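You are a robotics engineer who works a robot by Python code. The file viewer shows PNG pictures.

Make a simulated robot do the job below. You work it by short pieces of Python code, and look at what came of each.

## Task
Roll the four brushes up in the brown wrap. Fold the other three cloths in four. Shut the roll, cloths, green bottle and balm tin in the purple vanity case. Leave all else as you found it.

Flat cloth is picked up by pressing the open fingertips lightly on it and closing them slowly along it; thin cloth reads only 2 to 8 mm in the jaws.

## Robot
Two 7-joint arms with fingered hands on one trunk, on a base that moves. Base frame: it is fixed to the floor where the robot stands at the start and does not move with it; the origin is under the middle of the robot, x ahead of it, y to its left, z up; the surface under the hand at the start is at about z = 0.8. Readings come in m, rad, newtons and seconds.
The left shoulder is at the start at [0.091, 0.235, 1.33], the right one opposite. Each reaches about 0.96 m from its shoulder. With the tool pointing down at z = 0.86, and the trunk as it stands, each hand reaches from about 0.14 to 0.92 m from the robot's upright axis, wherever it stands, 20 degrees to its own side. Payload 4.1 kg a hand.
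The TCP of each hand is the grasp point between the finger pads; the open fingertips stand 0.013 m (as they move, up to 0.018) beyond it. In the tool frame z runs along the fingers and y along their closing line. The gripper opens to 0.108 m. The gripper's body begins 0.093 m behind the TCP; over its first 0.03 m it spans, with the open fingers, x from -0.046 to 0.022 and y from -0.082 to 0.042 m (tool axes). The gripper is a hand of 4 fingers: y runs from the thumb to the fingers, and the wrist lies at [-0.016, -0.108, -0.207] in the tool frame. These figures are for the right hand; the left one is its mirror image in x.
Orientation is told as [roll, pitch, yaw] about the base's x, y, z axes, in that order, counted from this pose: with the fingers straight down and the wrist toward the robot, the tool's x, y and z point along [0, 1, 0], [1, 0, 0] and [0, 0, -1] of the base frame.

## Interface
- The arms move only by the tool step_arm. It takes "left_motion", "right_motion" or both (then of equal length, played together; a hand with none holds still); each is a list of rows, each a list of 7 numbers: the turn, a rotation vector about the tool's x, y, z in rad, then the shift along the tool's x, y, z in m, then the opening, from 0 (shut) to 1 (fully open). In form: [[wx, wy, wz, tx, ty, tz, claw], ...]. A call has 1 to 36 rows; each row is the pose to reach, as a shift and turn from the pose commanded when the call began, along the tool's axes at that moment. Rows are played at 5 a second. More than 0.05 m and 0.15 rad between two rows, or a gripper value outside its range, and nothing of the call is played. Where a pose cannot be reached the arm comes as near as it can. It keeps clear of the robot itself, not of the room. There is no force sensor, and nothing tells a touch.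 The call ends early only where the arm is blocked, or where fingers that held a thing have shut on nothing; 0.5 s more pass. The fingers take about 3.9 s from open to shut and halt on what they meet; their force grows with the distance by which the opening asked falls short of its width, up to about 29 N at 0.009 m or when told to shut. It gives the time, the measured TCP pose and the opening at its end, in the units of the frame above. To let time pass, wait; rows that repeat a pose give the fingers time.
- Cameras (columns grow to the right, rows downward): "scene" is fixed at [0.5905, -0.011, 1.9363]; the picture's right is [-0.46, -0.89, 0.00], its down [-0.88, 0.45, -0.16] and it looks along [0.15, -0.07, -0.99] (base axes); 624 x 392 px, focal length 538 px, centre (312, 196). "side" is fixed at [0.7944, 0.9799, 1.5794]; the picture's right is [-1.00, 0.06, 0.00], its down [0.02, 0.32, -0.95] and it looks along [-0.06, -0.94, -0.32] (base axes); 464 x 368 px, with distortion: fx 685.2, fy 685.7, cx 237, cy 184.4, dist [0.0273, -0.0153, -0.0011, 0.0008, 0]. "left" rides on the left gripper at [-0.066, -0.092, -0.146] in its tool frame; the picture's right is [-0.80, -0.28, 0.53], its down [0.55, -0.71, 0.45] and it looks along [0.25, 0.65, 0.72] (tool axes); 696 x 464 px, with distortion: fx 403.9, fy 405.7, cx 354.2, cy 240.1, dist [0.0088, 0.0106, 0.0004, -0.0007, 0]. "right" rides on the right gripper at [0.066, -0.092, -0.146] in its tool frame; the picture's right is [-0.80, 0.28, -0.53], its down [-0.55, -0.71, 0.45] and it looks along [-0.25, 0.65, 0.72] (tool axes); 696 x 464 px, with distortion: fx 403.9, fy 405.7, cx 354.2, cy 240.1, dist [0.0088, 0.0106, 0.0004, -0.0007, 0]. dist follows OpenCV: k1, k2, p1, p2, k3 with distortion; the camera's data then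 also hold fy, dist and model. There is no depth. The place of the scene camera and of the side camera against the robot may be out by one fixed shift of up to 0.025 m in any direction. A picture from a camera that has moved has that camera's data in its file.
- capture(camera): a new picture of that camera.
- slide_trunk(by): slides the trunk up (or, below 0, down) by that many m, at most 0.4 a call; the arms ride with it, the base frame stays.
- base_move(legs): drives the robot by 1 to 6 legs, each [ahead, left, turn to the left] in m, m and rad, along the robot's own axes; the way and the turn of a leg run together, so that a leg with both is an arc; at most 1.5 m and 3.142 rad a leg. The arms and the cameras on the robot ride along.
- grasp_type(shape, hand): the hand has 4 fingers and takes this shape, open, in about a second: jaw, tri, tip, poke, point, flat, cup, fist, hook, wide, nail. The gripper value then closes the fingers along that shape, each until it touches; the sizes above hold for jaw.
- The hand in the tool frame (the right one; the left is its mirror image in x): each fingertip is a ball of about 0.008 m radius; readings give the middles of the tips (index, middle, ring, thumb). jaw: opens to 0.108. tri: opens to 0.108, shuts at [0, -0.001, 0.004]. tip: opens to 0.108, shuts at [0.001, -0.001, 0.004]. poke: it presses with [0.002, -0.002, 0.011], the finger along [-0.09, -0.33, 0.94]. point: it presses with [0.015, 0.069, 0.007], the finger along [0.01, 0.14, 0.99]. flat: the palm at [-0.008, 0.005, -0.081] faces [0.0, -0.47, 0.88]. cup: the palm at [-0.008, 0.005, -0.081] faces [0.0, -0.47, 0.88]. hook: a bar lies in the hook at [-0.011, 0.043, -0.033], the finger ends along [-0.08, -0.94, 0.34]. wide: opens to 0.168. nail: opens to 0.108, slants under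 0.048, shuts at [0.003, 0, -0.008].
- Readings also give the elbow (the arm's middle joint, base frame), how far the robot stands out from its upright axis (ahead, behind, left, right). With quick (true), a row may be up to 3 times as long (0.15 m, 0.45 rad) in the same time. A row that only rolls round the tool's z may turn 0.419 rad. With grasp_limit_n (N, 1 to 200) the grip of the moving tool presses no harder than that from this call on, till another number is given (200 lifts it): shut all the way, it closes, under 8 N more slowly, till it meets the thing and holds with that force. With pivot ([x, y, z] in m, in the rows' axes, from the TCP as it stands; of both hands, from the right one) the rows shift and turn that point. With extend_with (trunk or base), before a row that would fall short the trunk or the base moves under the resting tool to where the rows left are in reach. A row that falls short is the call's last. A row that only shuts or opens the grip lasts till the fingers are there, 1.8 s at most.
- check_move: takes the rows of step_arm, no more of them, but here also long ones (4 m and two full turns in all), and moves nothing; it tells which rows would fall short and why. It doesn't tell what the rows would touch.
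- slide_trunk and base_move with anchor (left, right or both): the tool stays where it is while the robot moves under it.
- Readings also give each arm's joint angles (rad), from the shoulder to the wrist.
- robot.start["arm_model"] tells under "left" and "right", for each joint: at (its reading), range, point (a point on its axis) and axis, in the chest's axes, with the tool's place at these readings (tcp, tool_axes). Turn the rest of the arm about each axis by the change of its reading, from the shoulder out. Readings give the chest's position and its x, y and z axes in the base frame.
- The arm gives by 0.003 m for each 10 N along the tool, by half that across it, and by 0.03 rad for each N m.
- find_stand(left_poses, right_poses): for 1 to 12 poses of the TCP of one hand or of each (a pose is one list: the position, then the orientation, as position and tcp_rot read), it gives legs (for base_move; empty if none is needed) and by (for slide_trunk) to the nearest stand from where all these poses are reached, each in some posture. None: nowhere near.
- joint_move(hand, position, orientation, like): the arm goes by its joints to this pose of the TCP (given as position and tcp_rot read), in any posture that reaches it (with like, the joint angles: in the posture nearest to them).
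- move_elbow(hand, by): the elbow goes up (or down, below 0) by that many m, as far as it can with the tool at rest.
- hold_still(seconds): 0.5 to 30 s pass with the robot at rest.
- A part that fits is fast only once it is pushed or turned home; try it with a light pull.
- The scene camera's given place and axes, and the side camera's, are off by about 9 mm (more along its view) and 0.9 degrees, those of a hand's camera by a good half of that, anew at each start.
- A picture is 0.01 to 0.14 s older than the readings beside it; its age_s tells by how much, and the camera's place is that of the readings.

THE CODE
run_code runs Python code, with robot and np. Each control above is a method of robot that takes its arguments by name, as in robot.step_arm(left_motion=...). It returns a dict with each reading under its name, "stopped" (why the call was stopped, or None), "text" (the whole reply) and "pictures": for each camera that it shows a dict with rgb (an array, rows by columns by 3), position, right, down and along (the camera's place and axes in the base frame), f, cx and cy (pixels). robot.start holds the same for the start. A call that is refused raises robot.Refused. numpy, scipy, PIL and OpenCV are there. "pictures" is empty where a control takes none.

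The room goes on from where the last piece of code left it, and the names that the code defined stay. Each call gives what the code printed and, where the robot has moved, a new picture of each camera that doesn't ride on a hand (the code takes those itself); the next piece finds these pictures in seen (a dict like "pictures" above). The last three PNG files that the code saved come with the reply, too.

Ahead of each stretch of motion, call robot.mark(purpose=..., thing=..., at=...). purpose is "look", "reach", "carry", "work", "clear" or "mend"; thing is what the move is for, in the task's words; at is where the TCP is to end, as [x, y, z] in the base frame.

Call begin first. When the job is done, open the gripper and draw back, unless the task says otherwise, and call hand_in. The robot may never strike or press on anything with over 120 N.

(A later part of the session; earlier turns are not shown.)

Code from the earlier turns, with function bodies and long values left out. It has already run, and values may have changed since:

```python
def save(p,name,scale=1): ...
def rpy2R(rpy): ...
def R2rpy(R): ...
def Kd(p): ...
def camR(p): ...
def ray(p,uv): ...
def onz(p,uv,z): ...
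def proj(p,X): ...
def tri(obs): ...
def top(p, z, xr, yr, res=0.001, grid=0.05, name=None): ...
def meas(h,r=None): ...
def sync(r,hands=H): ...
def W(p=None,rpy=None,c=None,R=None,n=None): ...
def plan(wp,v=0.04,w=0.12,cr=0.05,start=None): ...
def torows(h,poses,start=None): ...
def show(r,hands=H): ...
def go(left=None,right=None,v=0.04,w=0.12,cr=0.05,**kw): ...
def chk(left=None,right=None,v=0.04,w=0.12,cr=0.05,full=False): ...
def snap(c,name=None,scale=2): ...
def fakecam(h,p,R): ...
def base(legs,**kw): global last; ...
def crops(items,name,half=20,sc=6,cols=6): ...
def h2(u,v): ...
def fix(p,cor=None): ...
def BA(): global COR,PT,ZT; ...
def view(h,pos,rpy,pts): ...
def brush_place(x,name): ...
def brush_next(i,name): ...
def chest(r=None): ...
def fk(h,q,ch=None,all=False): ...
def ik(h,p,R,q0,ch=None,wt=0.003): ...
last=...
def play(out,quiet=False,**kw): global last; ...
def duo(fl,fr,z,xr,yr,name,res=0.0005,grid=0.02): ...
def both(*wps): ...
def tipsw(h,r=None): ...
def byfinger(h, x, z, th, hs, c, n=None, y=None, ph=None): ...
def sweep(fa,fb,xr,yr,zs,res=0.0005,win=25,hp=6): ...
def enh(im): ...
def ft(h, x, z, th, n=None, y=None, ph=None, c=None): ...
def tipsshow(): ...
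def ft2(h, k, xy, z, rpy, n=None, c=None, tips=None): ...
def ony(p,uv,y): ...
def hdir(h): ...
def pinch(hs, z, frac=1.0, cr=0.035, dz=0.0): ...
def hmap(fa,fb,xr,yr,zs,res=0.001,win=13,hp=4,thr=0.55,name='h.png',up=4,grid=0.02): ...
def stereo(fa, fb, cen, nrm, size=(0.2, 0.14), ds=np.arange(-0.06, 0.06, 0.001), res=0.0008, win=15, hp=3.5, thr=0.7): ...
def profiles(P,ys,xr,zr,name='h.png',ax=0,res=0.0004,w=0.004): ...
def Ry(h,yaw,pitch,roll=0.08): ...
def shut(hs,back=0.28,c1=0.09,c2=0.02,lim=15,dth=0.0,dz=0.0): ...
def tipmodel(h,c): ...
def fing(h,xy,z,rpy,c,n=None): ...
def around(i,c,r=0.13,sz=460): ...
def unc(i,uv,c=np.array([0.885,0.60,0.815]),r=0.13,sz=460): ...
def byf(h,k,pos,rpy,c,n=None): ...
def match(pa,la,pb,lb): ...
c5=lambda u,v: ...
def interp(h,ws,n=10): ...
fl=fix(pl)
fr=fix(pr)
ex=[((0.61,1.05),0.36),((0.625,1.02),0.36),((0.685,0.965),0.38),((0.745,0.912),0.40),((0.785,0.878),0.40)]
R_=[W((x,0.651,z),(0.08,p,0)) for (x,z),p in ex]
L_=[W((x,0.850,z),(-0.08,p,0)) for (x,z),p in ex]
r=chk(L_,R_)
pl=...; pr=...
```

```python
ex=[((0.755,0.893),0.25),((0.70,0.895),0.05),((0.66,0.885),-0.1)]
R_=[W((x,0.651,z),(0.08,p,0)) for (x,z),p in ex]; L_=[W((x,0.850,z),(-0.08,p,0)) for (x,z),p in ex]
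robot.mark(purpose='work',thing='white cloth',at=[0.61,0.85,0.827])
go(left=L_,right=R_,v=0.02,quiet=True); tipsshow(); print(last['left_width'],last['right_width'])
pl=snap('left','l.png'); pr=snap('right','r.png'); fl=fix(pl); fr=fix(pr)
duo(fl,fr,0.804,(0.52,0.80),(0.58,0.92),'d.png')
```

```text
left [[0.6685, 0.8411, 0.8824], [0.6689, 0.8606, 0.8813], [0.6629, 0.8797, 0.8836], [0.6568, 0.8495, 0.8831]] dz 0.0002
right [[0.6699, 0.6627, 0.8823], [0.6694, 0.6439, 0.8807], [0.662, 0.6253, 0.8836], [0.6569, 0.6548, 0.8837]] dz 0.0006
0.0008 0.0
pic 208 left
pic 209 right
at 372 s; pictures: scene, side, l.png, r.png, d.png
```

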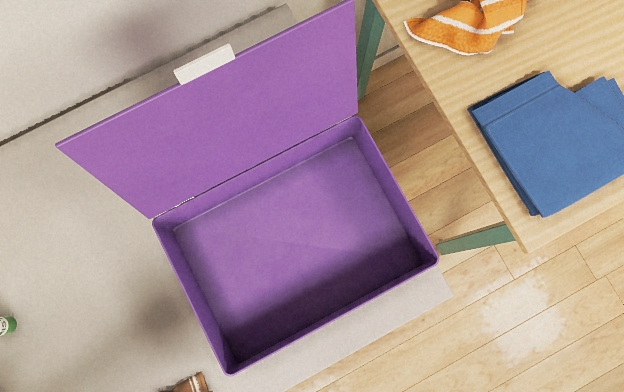

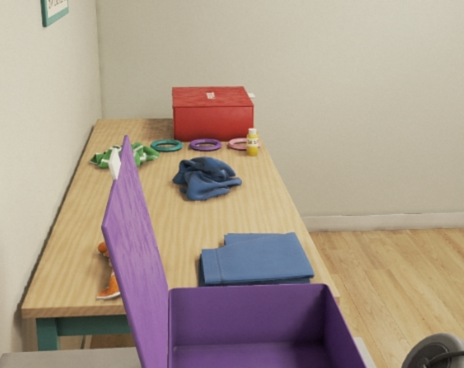

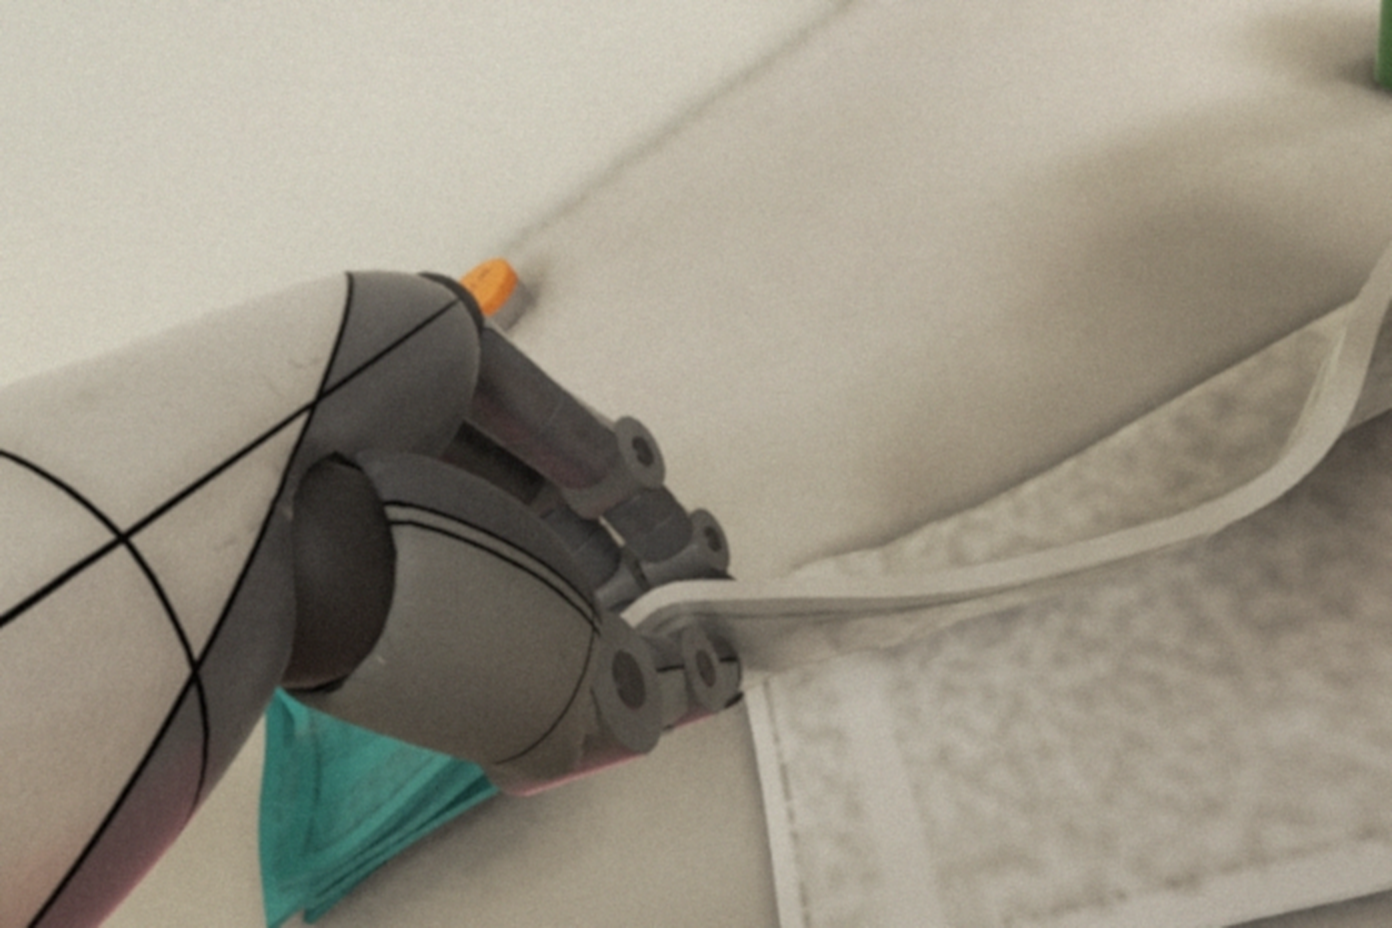

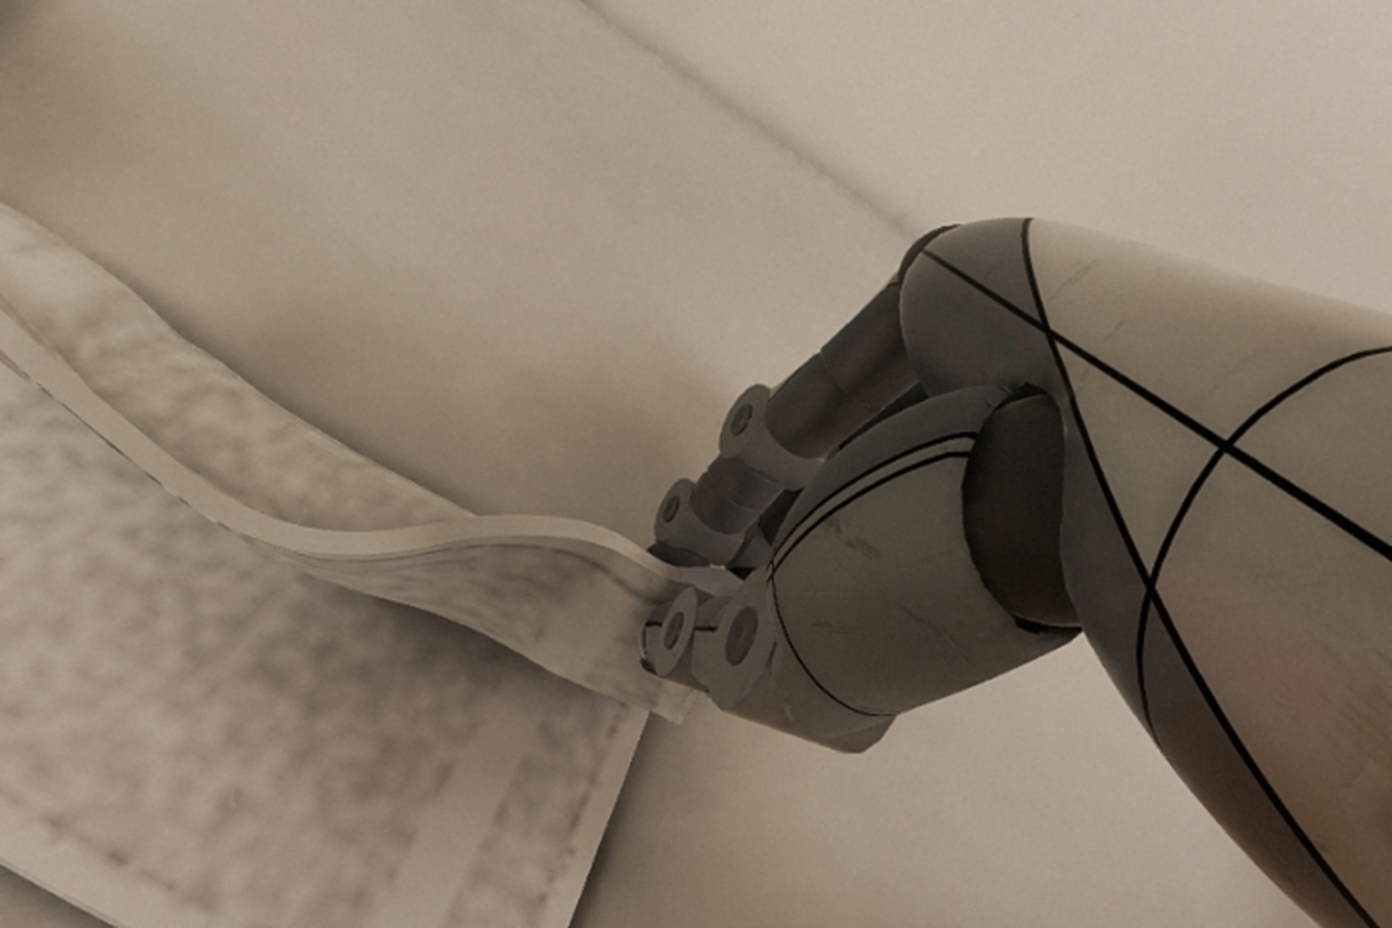

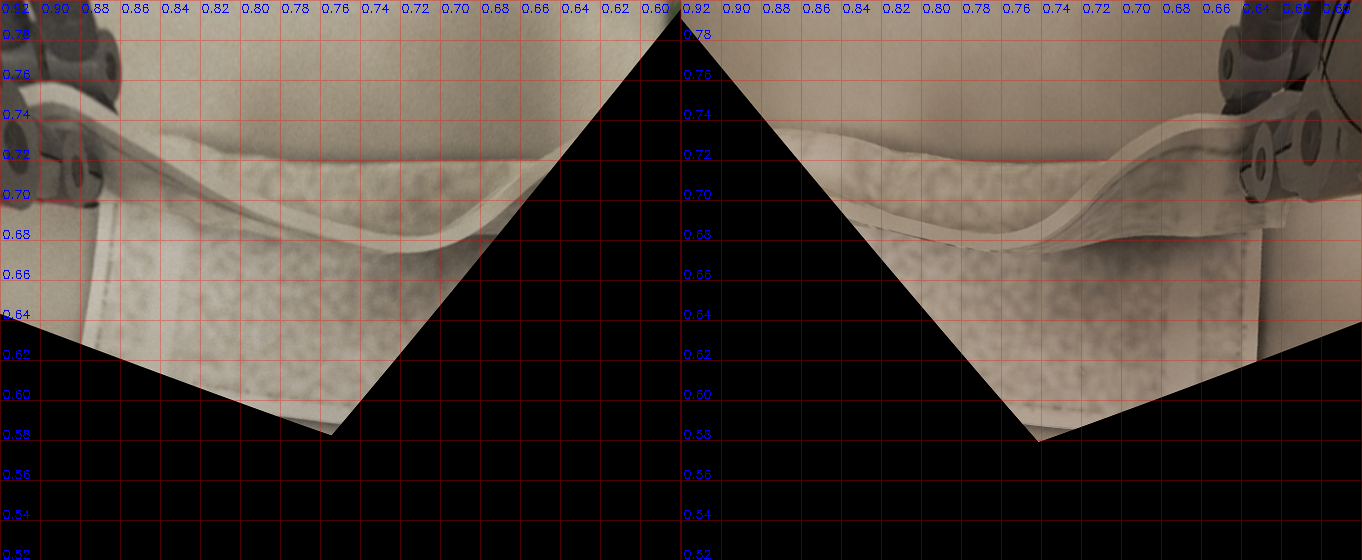

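```python
L_=[W((0.637,0.856,0.862),(-0.08,-0.42,-0.06)),W((0.621,0.860,0.838),(-0.08,-0.65,-0.09)),W((0.620,0.860,0.825),(-0.08,-0.72,-0.09))]
R_=[W((0.622,0.656,0.862),(0.08,-0.42,-0.06)),W((0.600,0.659,0.838),(0.08,-0.65,-0.09)),W((0.598,0.659,0.825),(0.08,-0.72,-0.09))]
r=chk(L_,R_)
if 'every row' in r['text']:
    go(left=L_,right=R_,v=0.015,w=0.09,quiet=True); tipsshow(); print(last['left_width'],last['right_width'])
    pl=snap('left','l.png'); pr=snap('right','r.png'); fl=fix(pl); fr=fix(pr)
```

```text
7 rows: every row is in reach
left fingertips at the last pose, as now bent (base frame): [[0.629, 0.85, 0.829], [0.63, 0.87, 0.827], [0.627, 0.889, 0.826], [0.618, 0.859, 0.822]]
right fingertips at the last pose, as now bent (base frame): [[0.609, 0.67, 0.829], [0.608, 0.651, 0.827], [0.599, 0.633, 0.825], [0.597, 0.662, 0.822]]
left [[0.6291, 0.8513, 0.828], [0.6303, 0.8695, 0.8263], [0.6262, 0.8889, 0.8245], [0.619, 0.8597, 0.8217]] dz -0.0001
right [[0.6106, 0.6695, 0.8267], [0.6084, 0.6502, 0.8263], [0.5994, 0.6328, 0.8241], [0.5978, 0.6626, 0.8212]] dz -0.0005
0.0 0.0
pic 210 left
pic 211 right
at 375 s; pictures: scene, side, l.png, r.png
```

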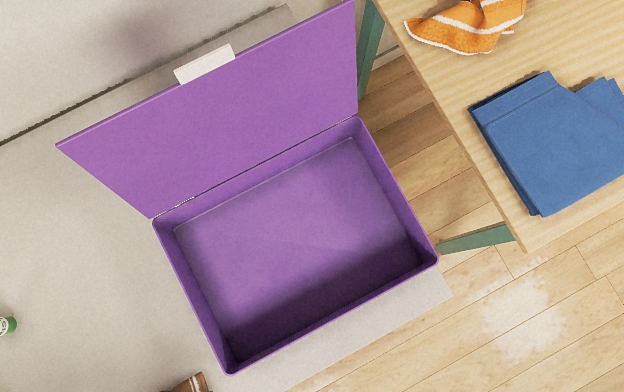

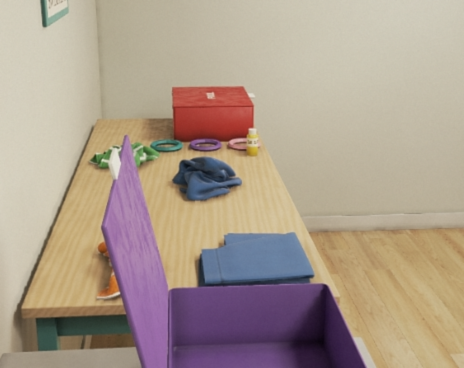

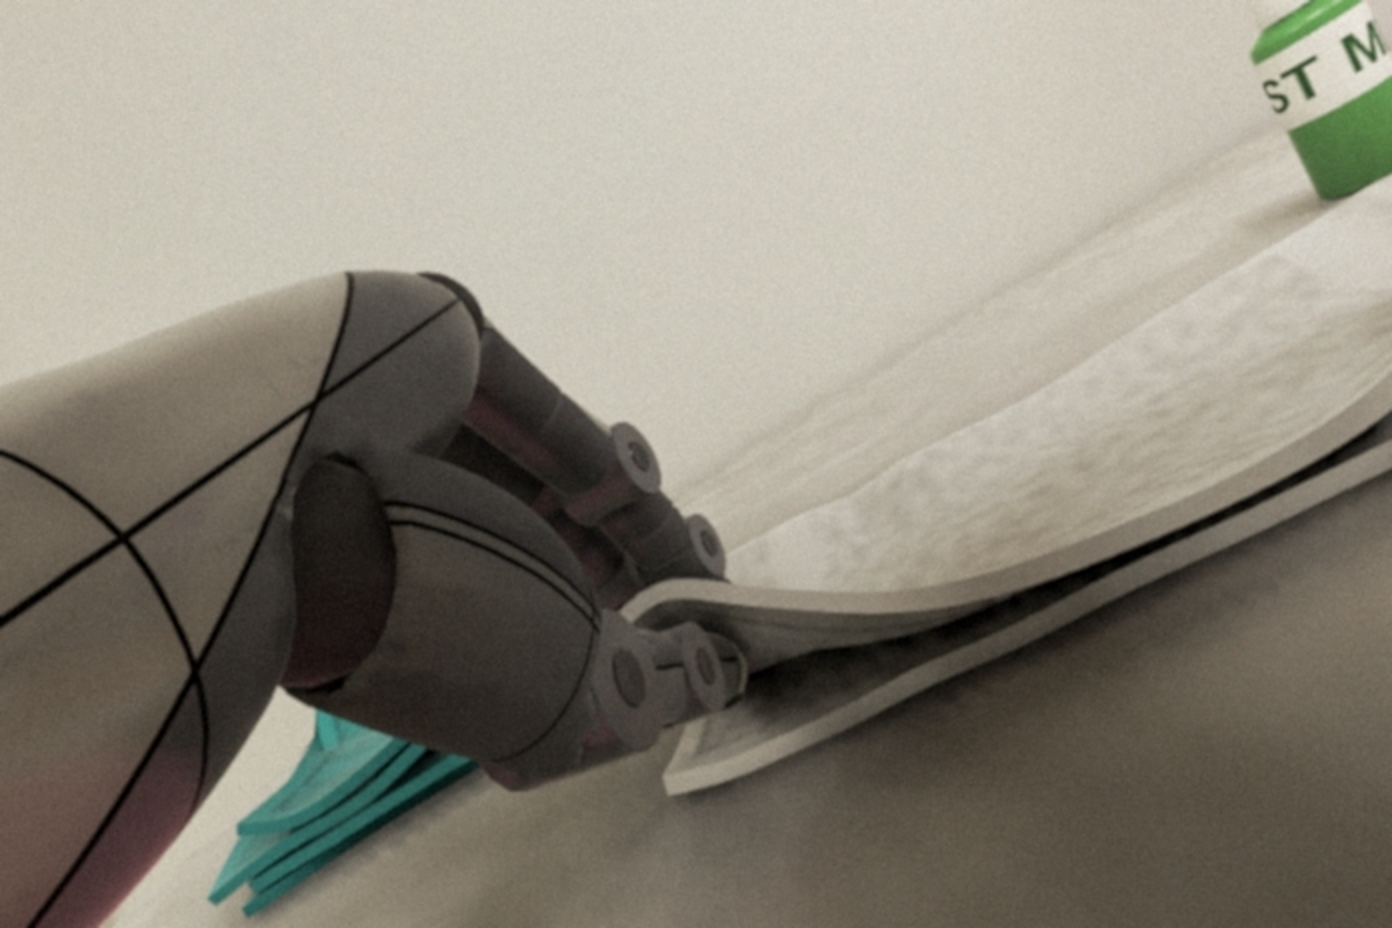

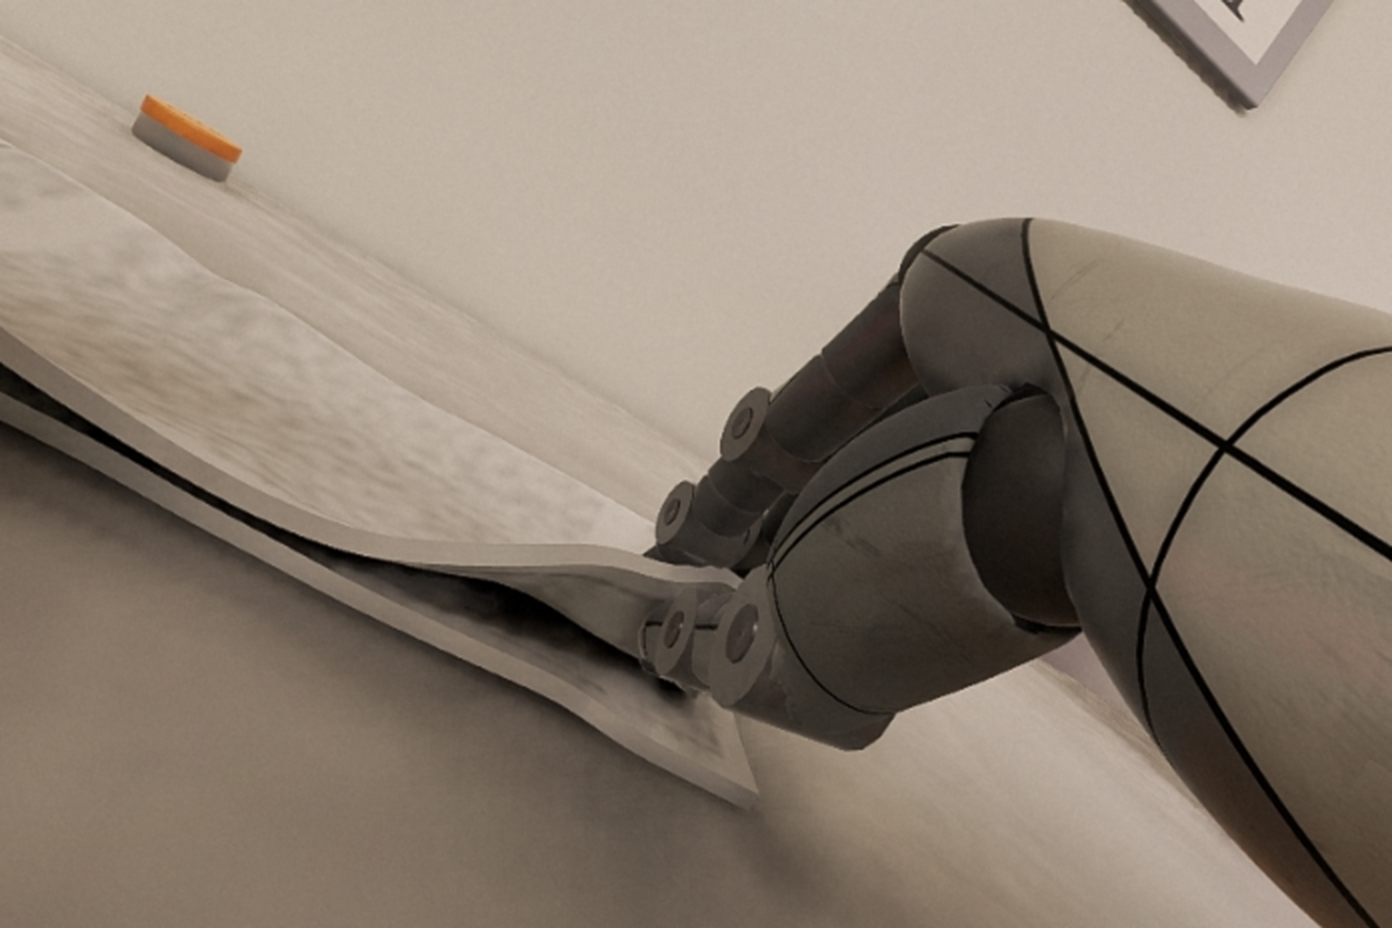

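```python
print(onz(fl,h2(666,775),0.806),onz(fr,h2(757,793),0.806), onz(fl,h2(1200,500),0.813), onz(fl,h2(1200,540),0.806))
L_=[W((0.616,0.860,0.830),c=0.20),W((0.580,0.864,0.834),c=0.28),W((0.565,0.875,0.90),(-0.08,-0.3,-0.3),c=0.4),W((0.58,0.89,0.96),(-0.08,0.15,-0.45),c=0.46)]
R_=[W((0.594,0.659,0.830),c=0.20),W((0.558,0.662,0.834),c=0.28),W((0.555,0.665,0.90),(0.08,-0.3,0.25),c=0.4),W((0.60,0.675,0.96),(0.08,0.15,0.65),c=0.46)]
r=chk(L_,R_)
if 'every row' in r['text']:
    robot.mark(purpose='clear',thing='white cloth',at=[0.60,0.675,0.96])
    go(left=L_,right=R_,v=0.025,cr=0.05,quiet=True)
    pl=snap('left','l.png'); pr=snap('right','r.png'); fl=fix(pl); fr=fix(pr)
    duo(fl,fr,0.812,(0.52,0.80),(0.58,0.92),'d.png')
```

```text
[0.6154 0.8801 0.806 ] [0.5799 0.635  0.806 ] [0.5875 0.7616 0.813 ] [0.5886 0.7644 0.806 ]
18 rows: every row is in reach
left fingertips at the last pose, as now bent (base frame): [[0.582, 0.878, 0.955], [0.59, 0.897, 0.954], [0.594, 0.915, 0.957], [0.576, 0.891, 0.959]]
right fingertips at the last pose, as now bent (base frame): [[0.6, 0.69, 0.955], [0.612, 0.673, 0.953], [0.618, 0.656, 0.958], [0.596, 0.676, 0.959]]
pic 212 left
pic 213 right
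at 380 s; pictures: scene, side, l.png, r.png, d.png
```

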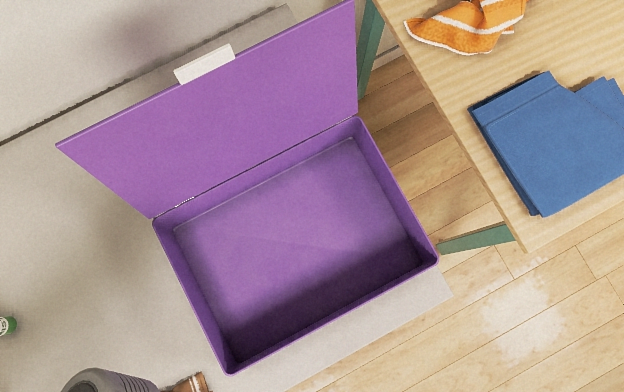

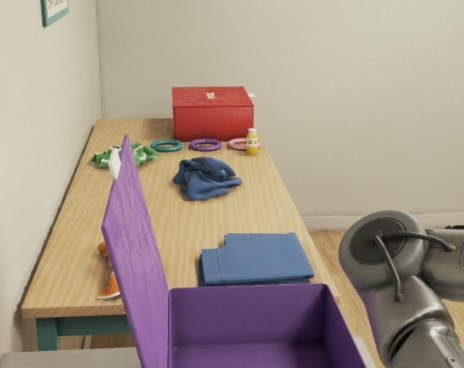

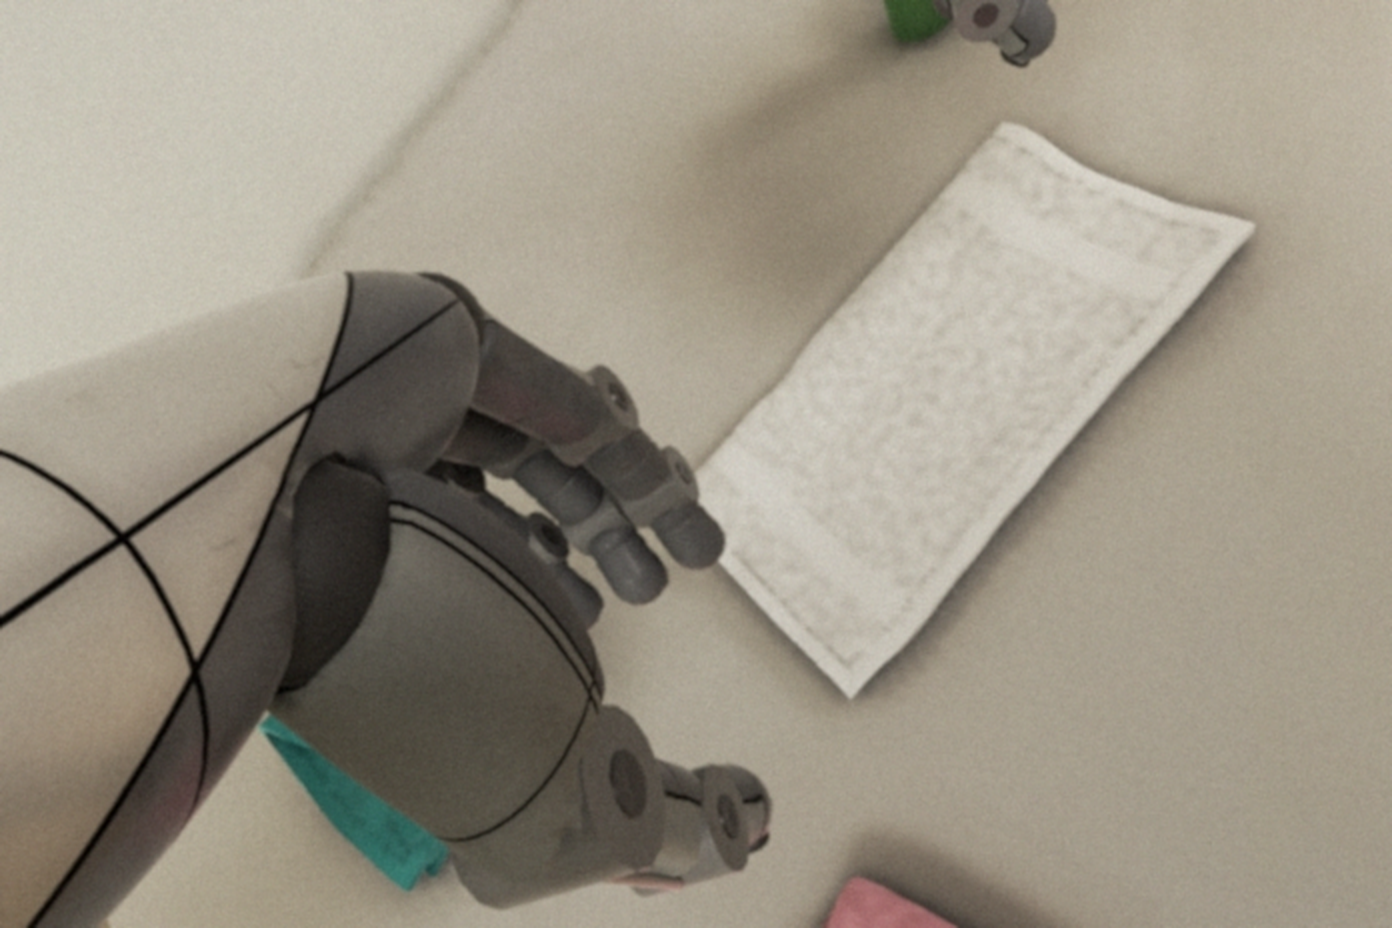

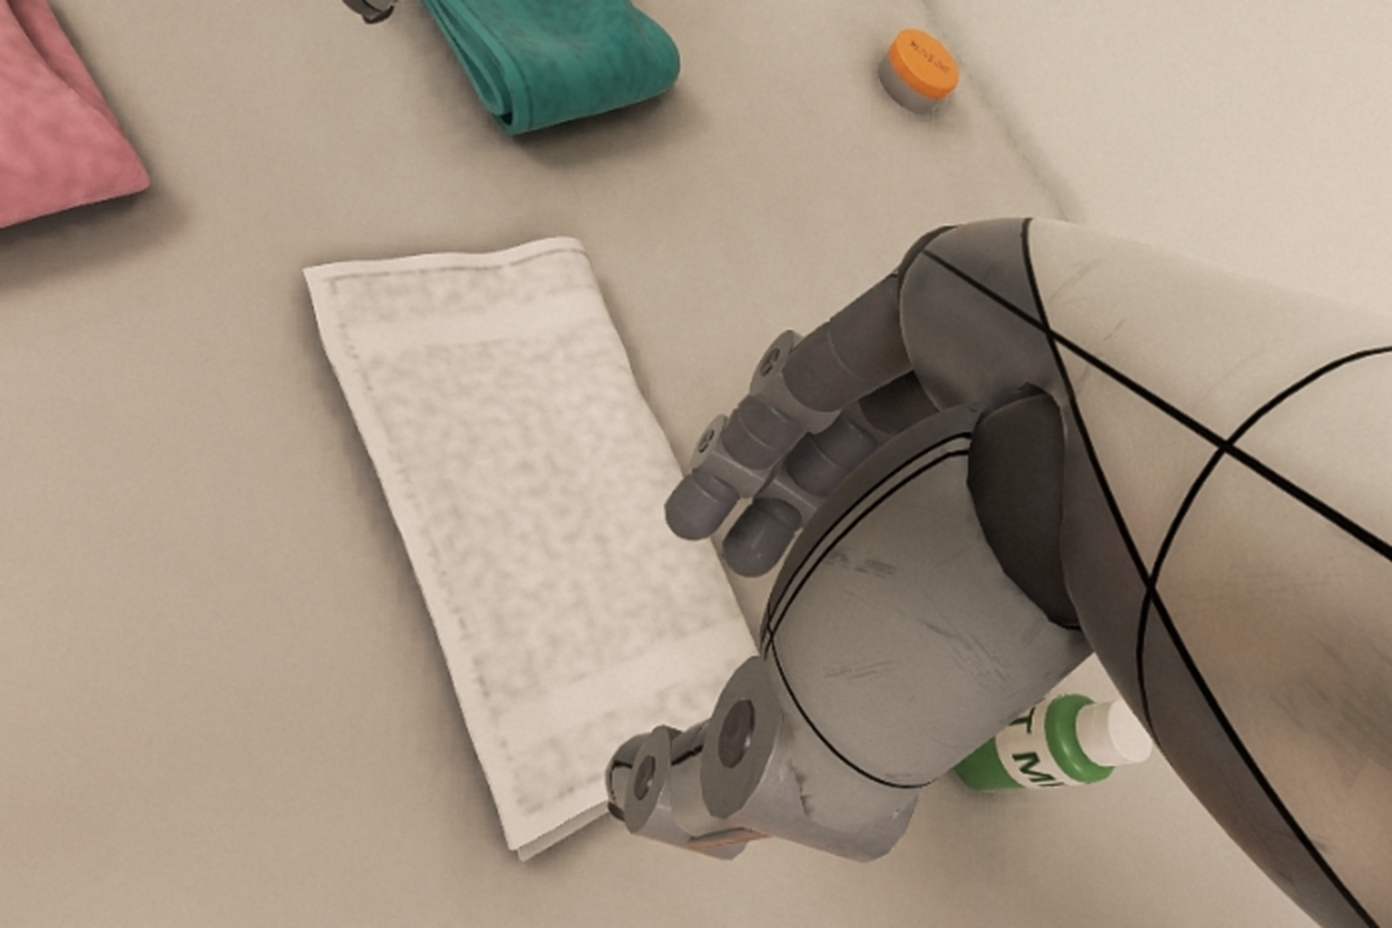

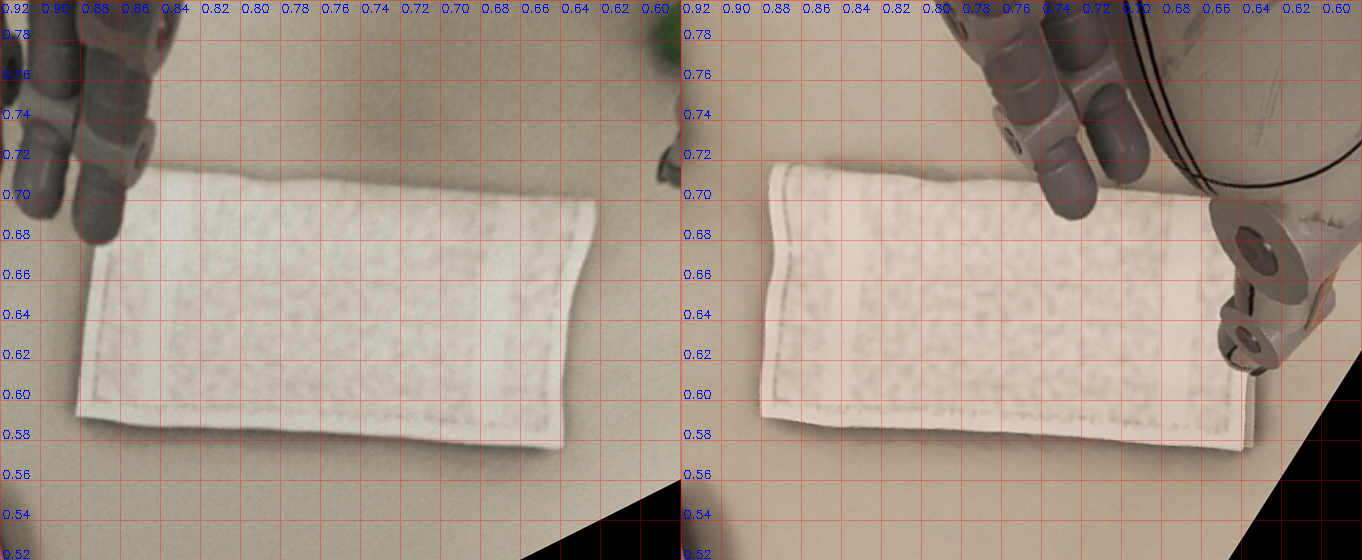

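```python
yw=1.495
Eg=np.array([0.653,0.8755]); dd=np.array([np.cos(yw),np.sin(yw)])
Pt=Eg+dd*(0.0115-0.0328)
R_=[W((0.635,0.79,0.91),(0.07,0.1,1.2),c=0.46),W((Pt[0],Pt[1],0.85),(0.06,0.08,yw)),W((Pt[0],Pt[1],0.826))]
L_=[W((0.52,0.95,0.955),(-0.08,0.15,-1.1),c=0.55),W((0.49,0.99,0.94),(-0.07,0.2,-1.5),c=0.6),W((0.488,0.99,0.935))]
r=chk(L_,R_)
if 'every row' in r['text']:
    robot.mark(purpose='reach',thing='white cloth',at=[Pt[0],Pt[1],0.815])
    go(left=L_,right=R_,v=0.03,quiet=True); tipsshow()
    pl=snap('left','l.png'); pr=snap('right','r.png'); fl=fix(pl); fr=fix(pr)
```

```text
12 rows: left hand would fall short: row 10, 11 (row 10: joint 3, 4 at its end (1 is at the shoulder); short by 0.007 m and 0.052 rad; another posture of the arm reaches the last pose; with extend_with the robot looks for a place from which the rows are in reach)
left fingertips at the last pose, as now bent (base frame): [[0.48, 0.96, 0.924], [0.498, 0.961, 0.924], [0.518, 0.961, 0.926], [0.488, 1.024, 0.938]]
right fingertips at the last pose, as now bent (base frame): [[0.645, 0.887, 0.819], [0.664, 0.886, 0.819], [0.682, 0.886, 0.822], [0.652, 0.822, 0.824]]
at 380 s; pictures: scene, side
```

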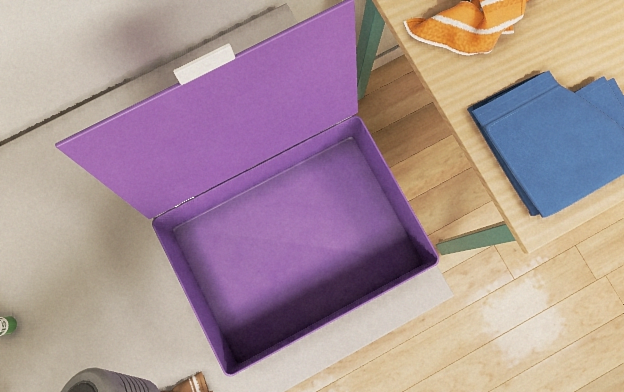

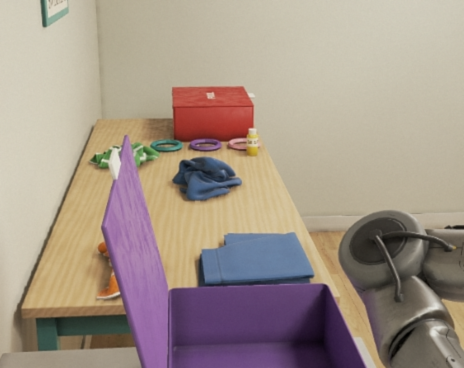

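```python
L_=[W((0.54,0.96,0.94),(-0.08,0.15,-1.05),c=0.55),W((0.50,1.01,0.905),(-0.07,0.15,-1.5),c=0.6),W((0.495,1.01,0.90))]
r=chk(L_,R_)
if 'every row' in r['text']:
    robot.mark(purpose='reach',thing='white cloth',at=[Pt[0],Pt[1],0.815])
    go(left=L_,right=R_,v=0.03,quiet=True); tipsshow()
    pl=snap('left','l.png'); pr=snap('right','r.png'); fl=fix(pl); fr=fix(pr)
```

```text
12 rows: every row is in reach
left fingertips at the last pose, as now bent (base frame): [[0.488, 0.98, 0.891], [0.505, 0.981, 0.891], [0.525, 0.981, 0.893], [0.495, 1.044, 0.902]]
right fingertips at the last pose, as now bent (base frame): [[0.645, 0.887, 0.819], [0.664, 0.886, 0.819], [0.682, 0.886, 0.822], [0.652, 0.822, 0.824]]
left [[0.4884, 0.9722, 0.8906], [0.5067, 0.9725, 0.8903], [0.5257, 0.973, 0.8928], [0.496, 1.0505, 0.9022]] dz 0.0002
right [[0.646, 0.8876, 0.8203], [0.6631, 0.8859, 0.82], [0.6818, 0.8861, 0.8219], [0.6514, 0.8225, 0.8247]] dz 0.0005
pic 214 left
pic 215 right
at 383 s; pictures: scene, side, l.png, r.png
```

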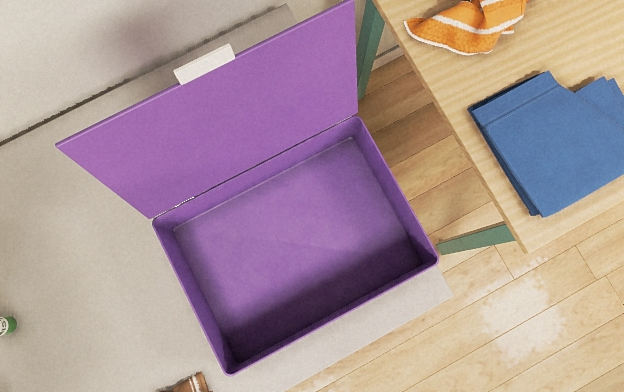

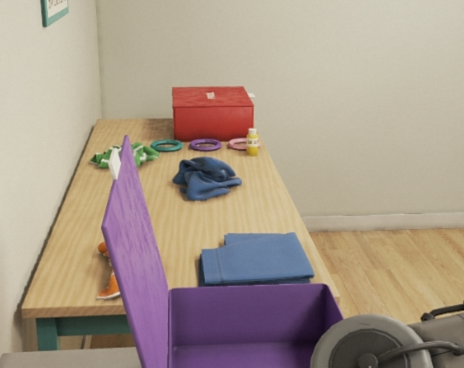

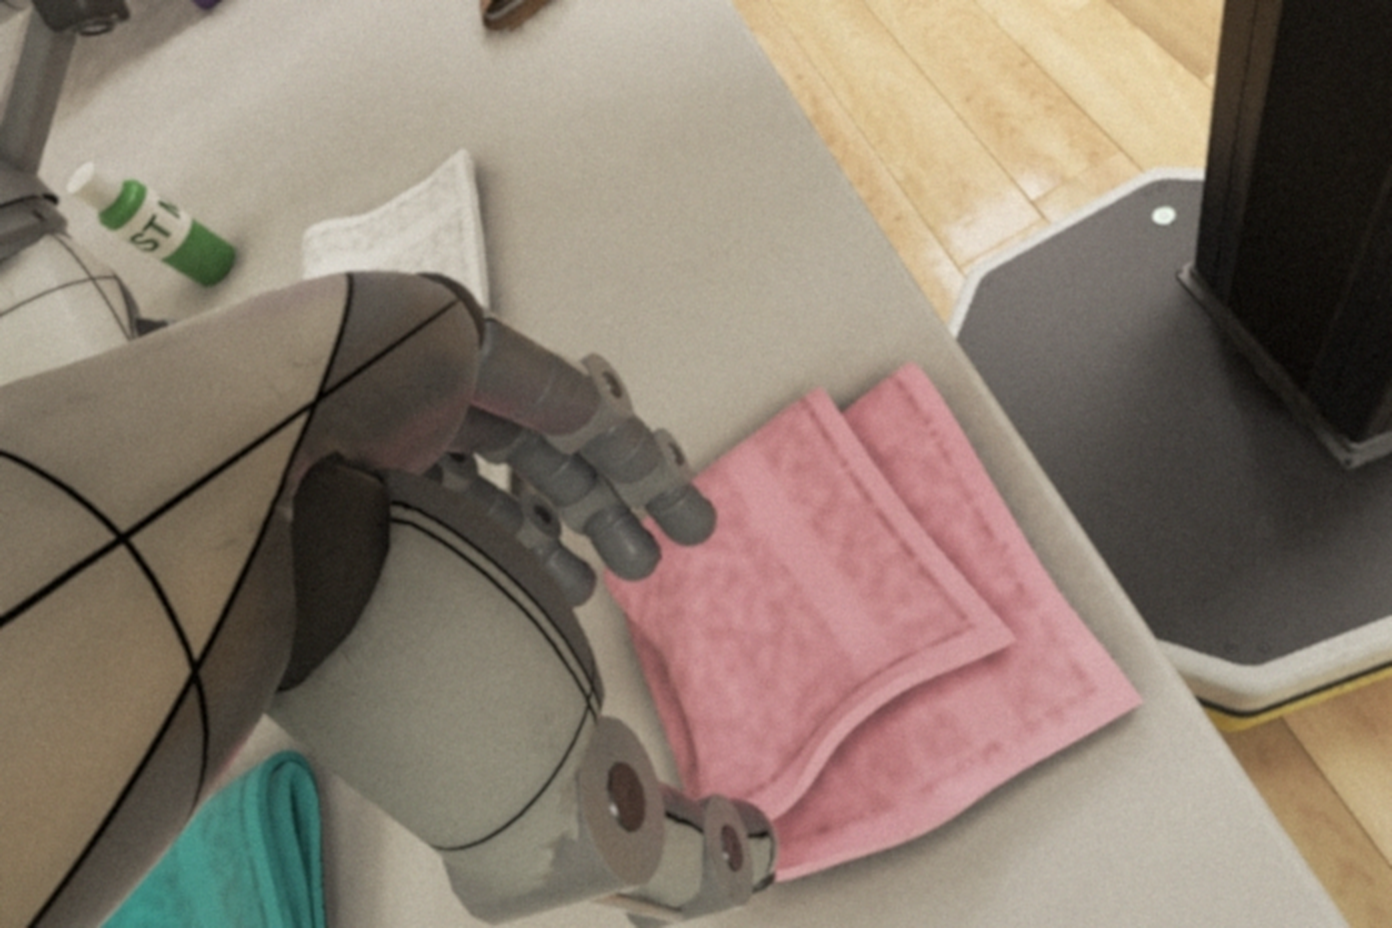

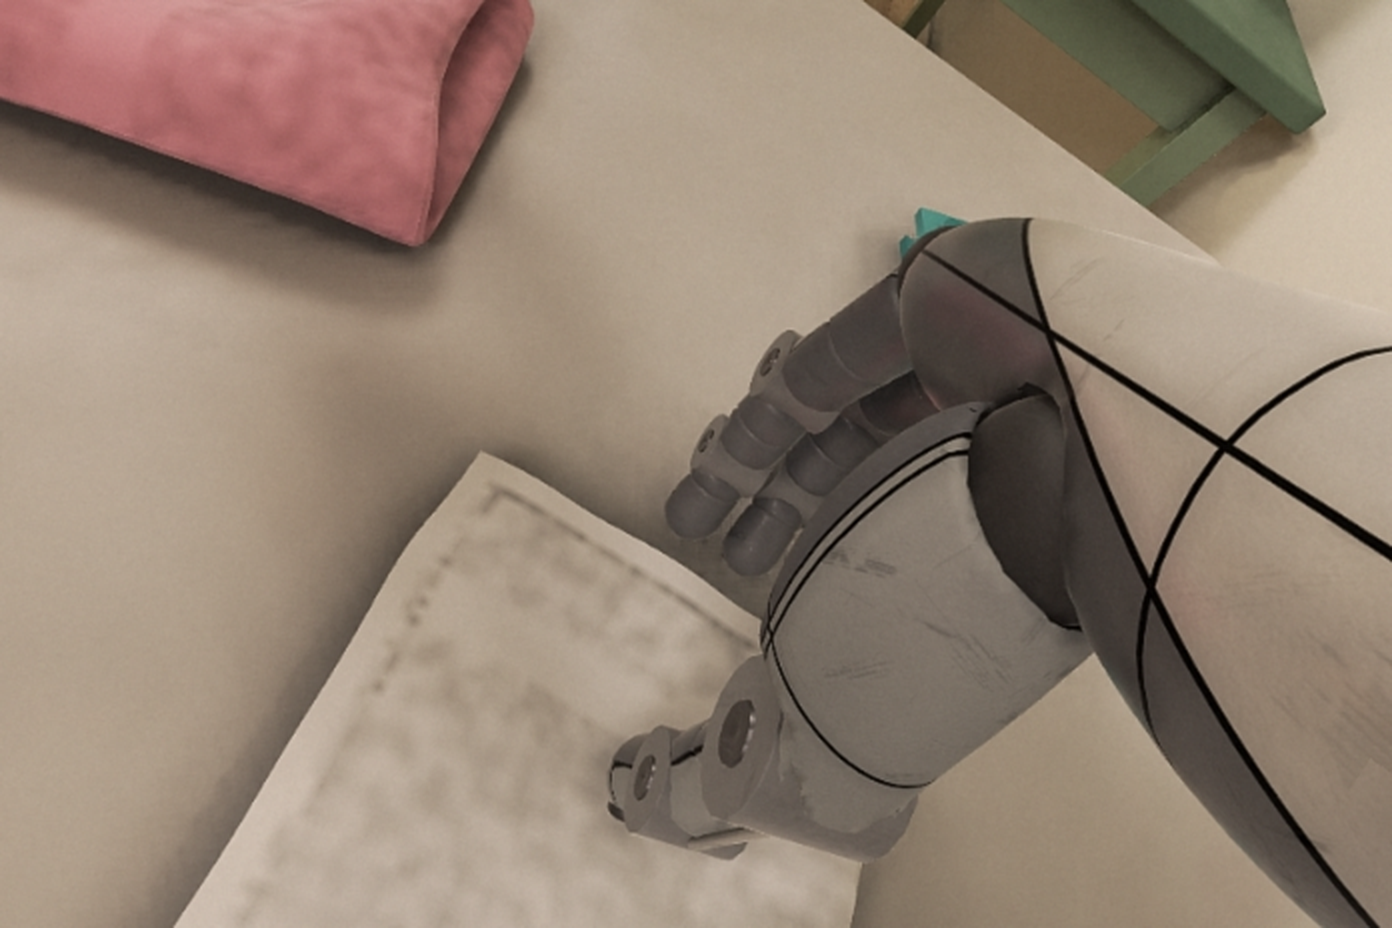

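```python
print([np.round(onz(fr,h2(*u),0.811),4).tolist() for u in [(482,452),(640,540),(755,615)]])
top(fl,0.815,(0.38,0.62),(0.86,1.10),res=0.0003,grid=0.02,name='t.png')
go(right=[W((Pt[0],Pt[1],0.8145))],v=0.006,quiet=True); tipsshow()
shut(['right'],back=0.30,c1=0.14,c2=0.0,dth=0.08,lim=15)
pr=snap('right','r.png')
```

```text
[[0.592, 0.8787, 0.811], [0.6359, 0.8766, 0.811], [0.6716, 0.8721, 0.811]]
left [[0.488, 0.9723, 0.8906], [0.5063, 0.9726, 0.8903], [0.5253, 0.9731, 0.8928], [0.4956, 1.0506, 0.9022]] dz 0.0002
right [[0.6463, 0.8881, 0.8094], [0.6634, 0.8865, 0.8091], [0.6821, 0.8867, 0.8111], [0.6521, 0.8226, 0.8148]] dz 0.0011
left [[0.4881, 0.9724, 0.8905], [0.5064, 0.9727, 0.8902], [0.5254, 0.9732, 0.8927], [0.4957, 1.0507, 0.9021]] dz 0.0001
right [[0.6425, 0.8503, 0.8105], [0.6614, 0.8505, 0.8088], [0.6775, 0.845, 0.8109], [0.6488, 0.8269, 0.8149]] dz 0.0008
{'right': 0.0129}
pic 216 right
at 388 s; pictures: scene, side, t.png, r.png
```

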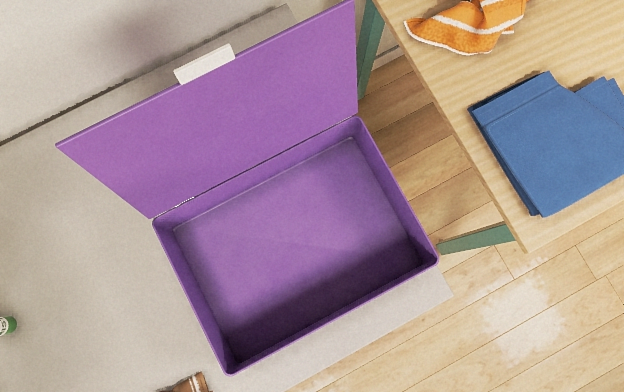

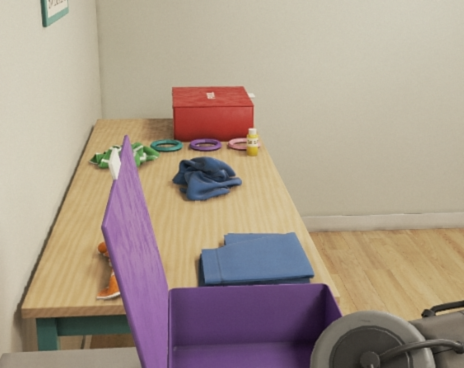

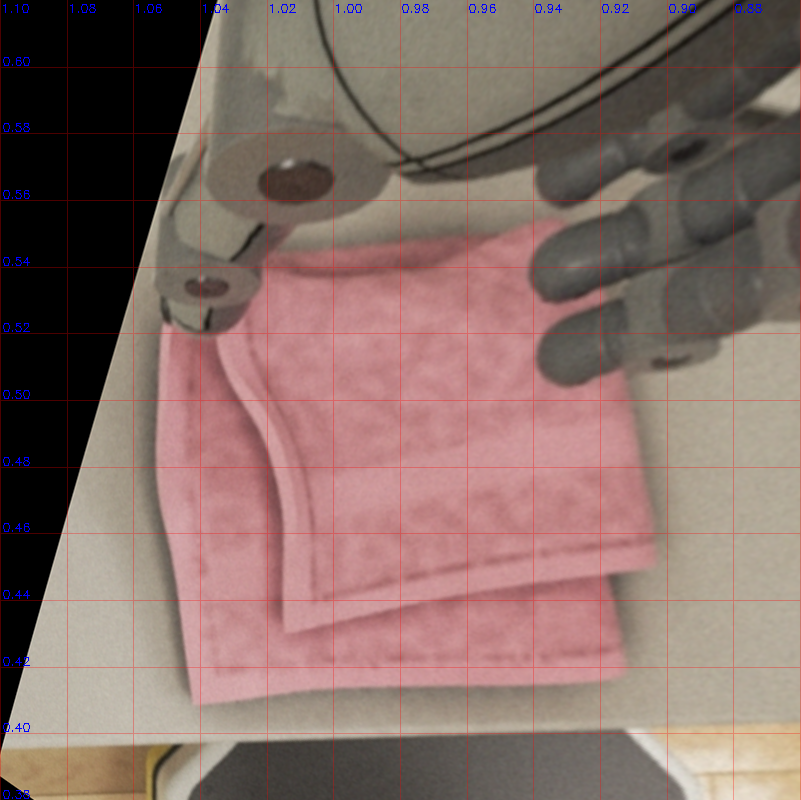

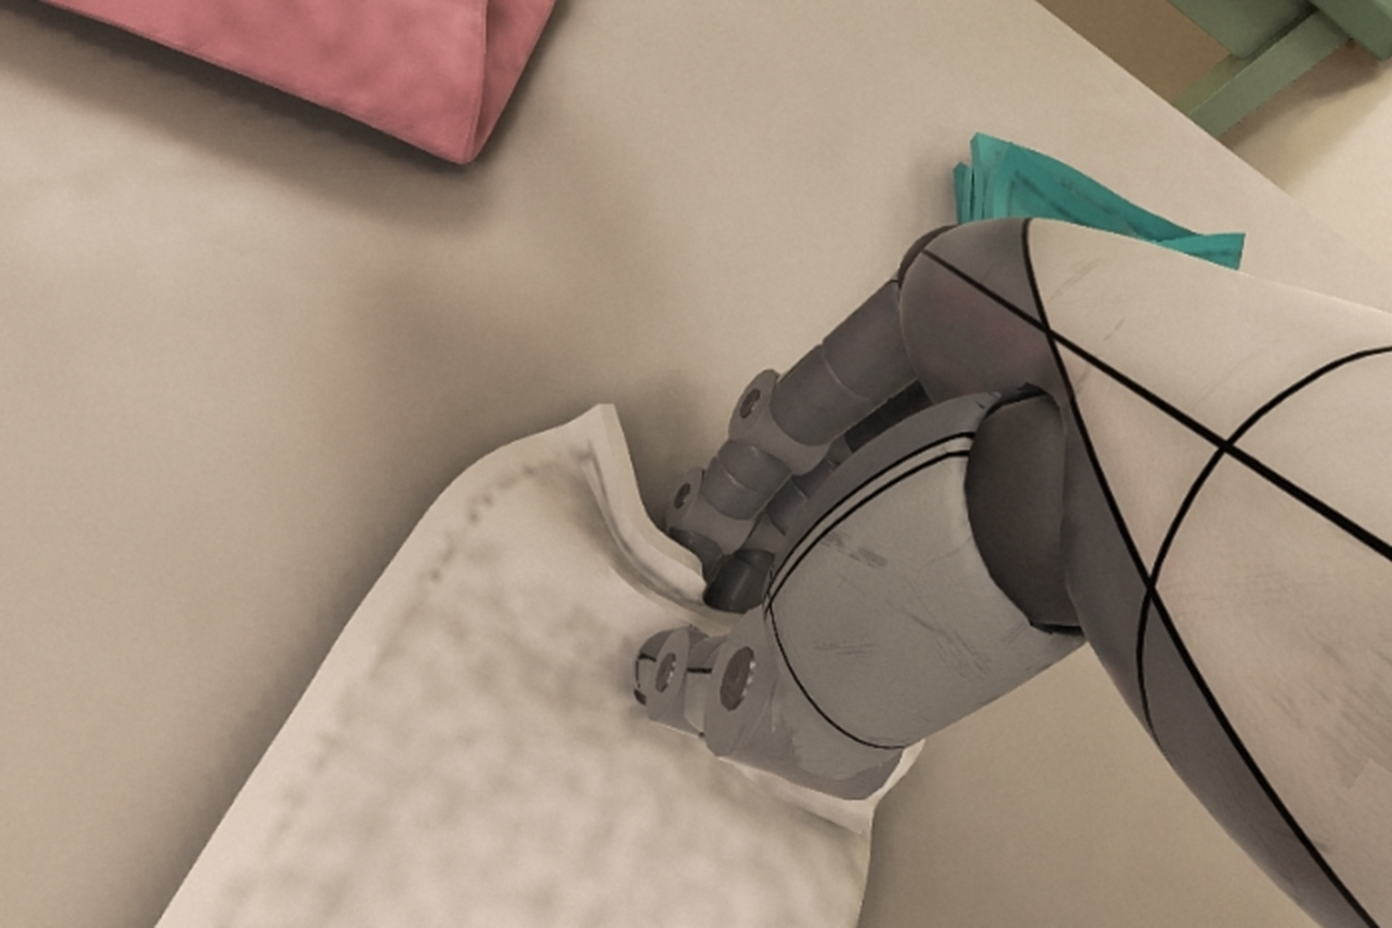

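```python
def along(s,z,p,c=None,n=None):  # s: distance back from the left edge along the cloth
    q=Eg-dd*s; return W((q[0]-0.001,q[1],z),(0.06,p,yw),c=c,n=n)
R_=[along(0.048,0.84,0.12),along(0.075,0.875,0.0),along(0.125,0.892,-0.25)]
R2=R_+[along(0.175,0.875,-0.52),along(0.203,0.835,-0.72)]
r=chk(None,R2)
robot.mark(purpose='work',thing='white cloth',at=list(R2[-1]['p']))
go(right=R_,v=0.018,quiet=True); tipsshow(); print(last['right_width'],last['right_elbow'])
pl=snap('left','l.png'); pr=snap('right','r.png')
```

```text
10 rows: every row is in reach
right fingertips at the last pose, as now bent (base frame): [[0.628, 0.686, 0.84], [0.648, 0.688, 0.842], [0.664, 0.681, 0.84], [0.635, 0.667, 0.826]]
left [[0.4883, 0.9723, 0.8904], [0.5066, 0.9726, 0.8901], [0.5256, 0.9731, 0.8926], [0.4959, 1.0506, 0.902]] dz 0.0
right [[0.6345, 0.765, 0.8932], [0.6523, 0.7639, 0.8913], [0.6701, 0.7574, 0.8919], [0.6413, 0.7436, 0.8892]] dz 0.001
0.008 [0.575, 0.299, 1.222]
pic 217 left
pic 218 right
at 390 s; pictures: scene, side, l.png, r.png
```

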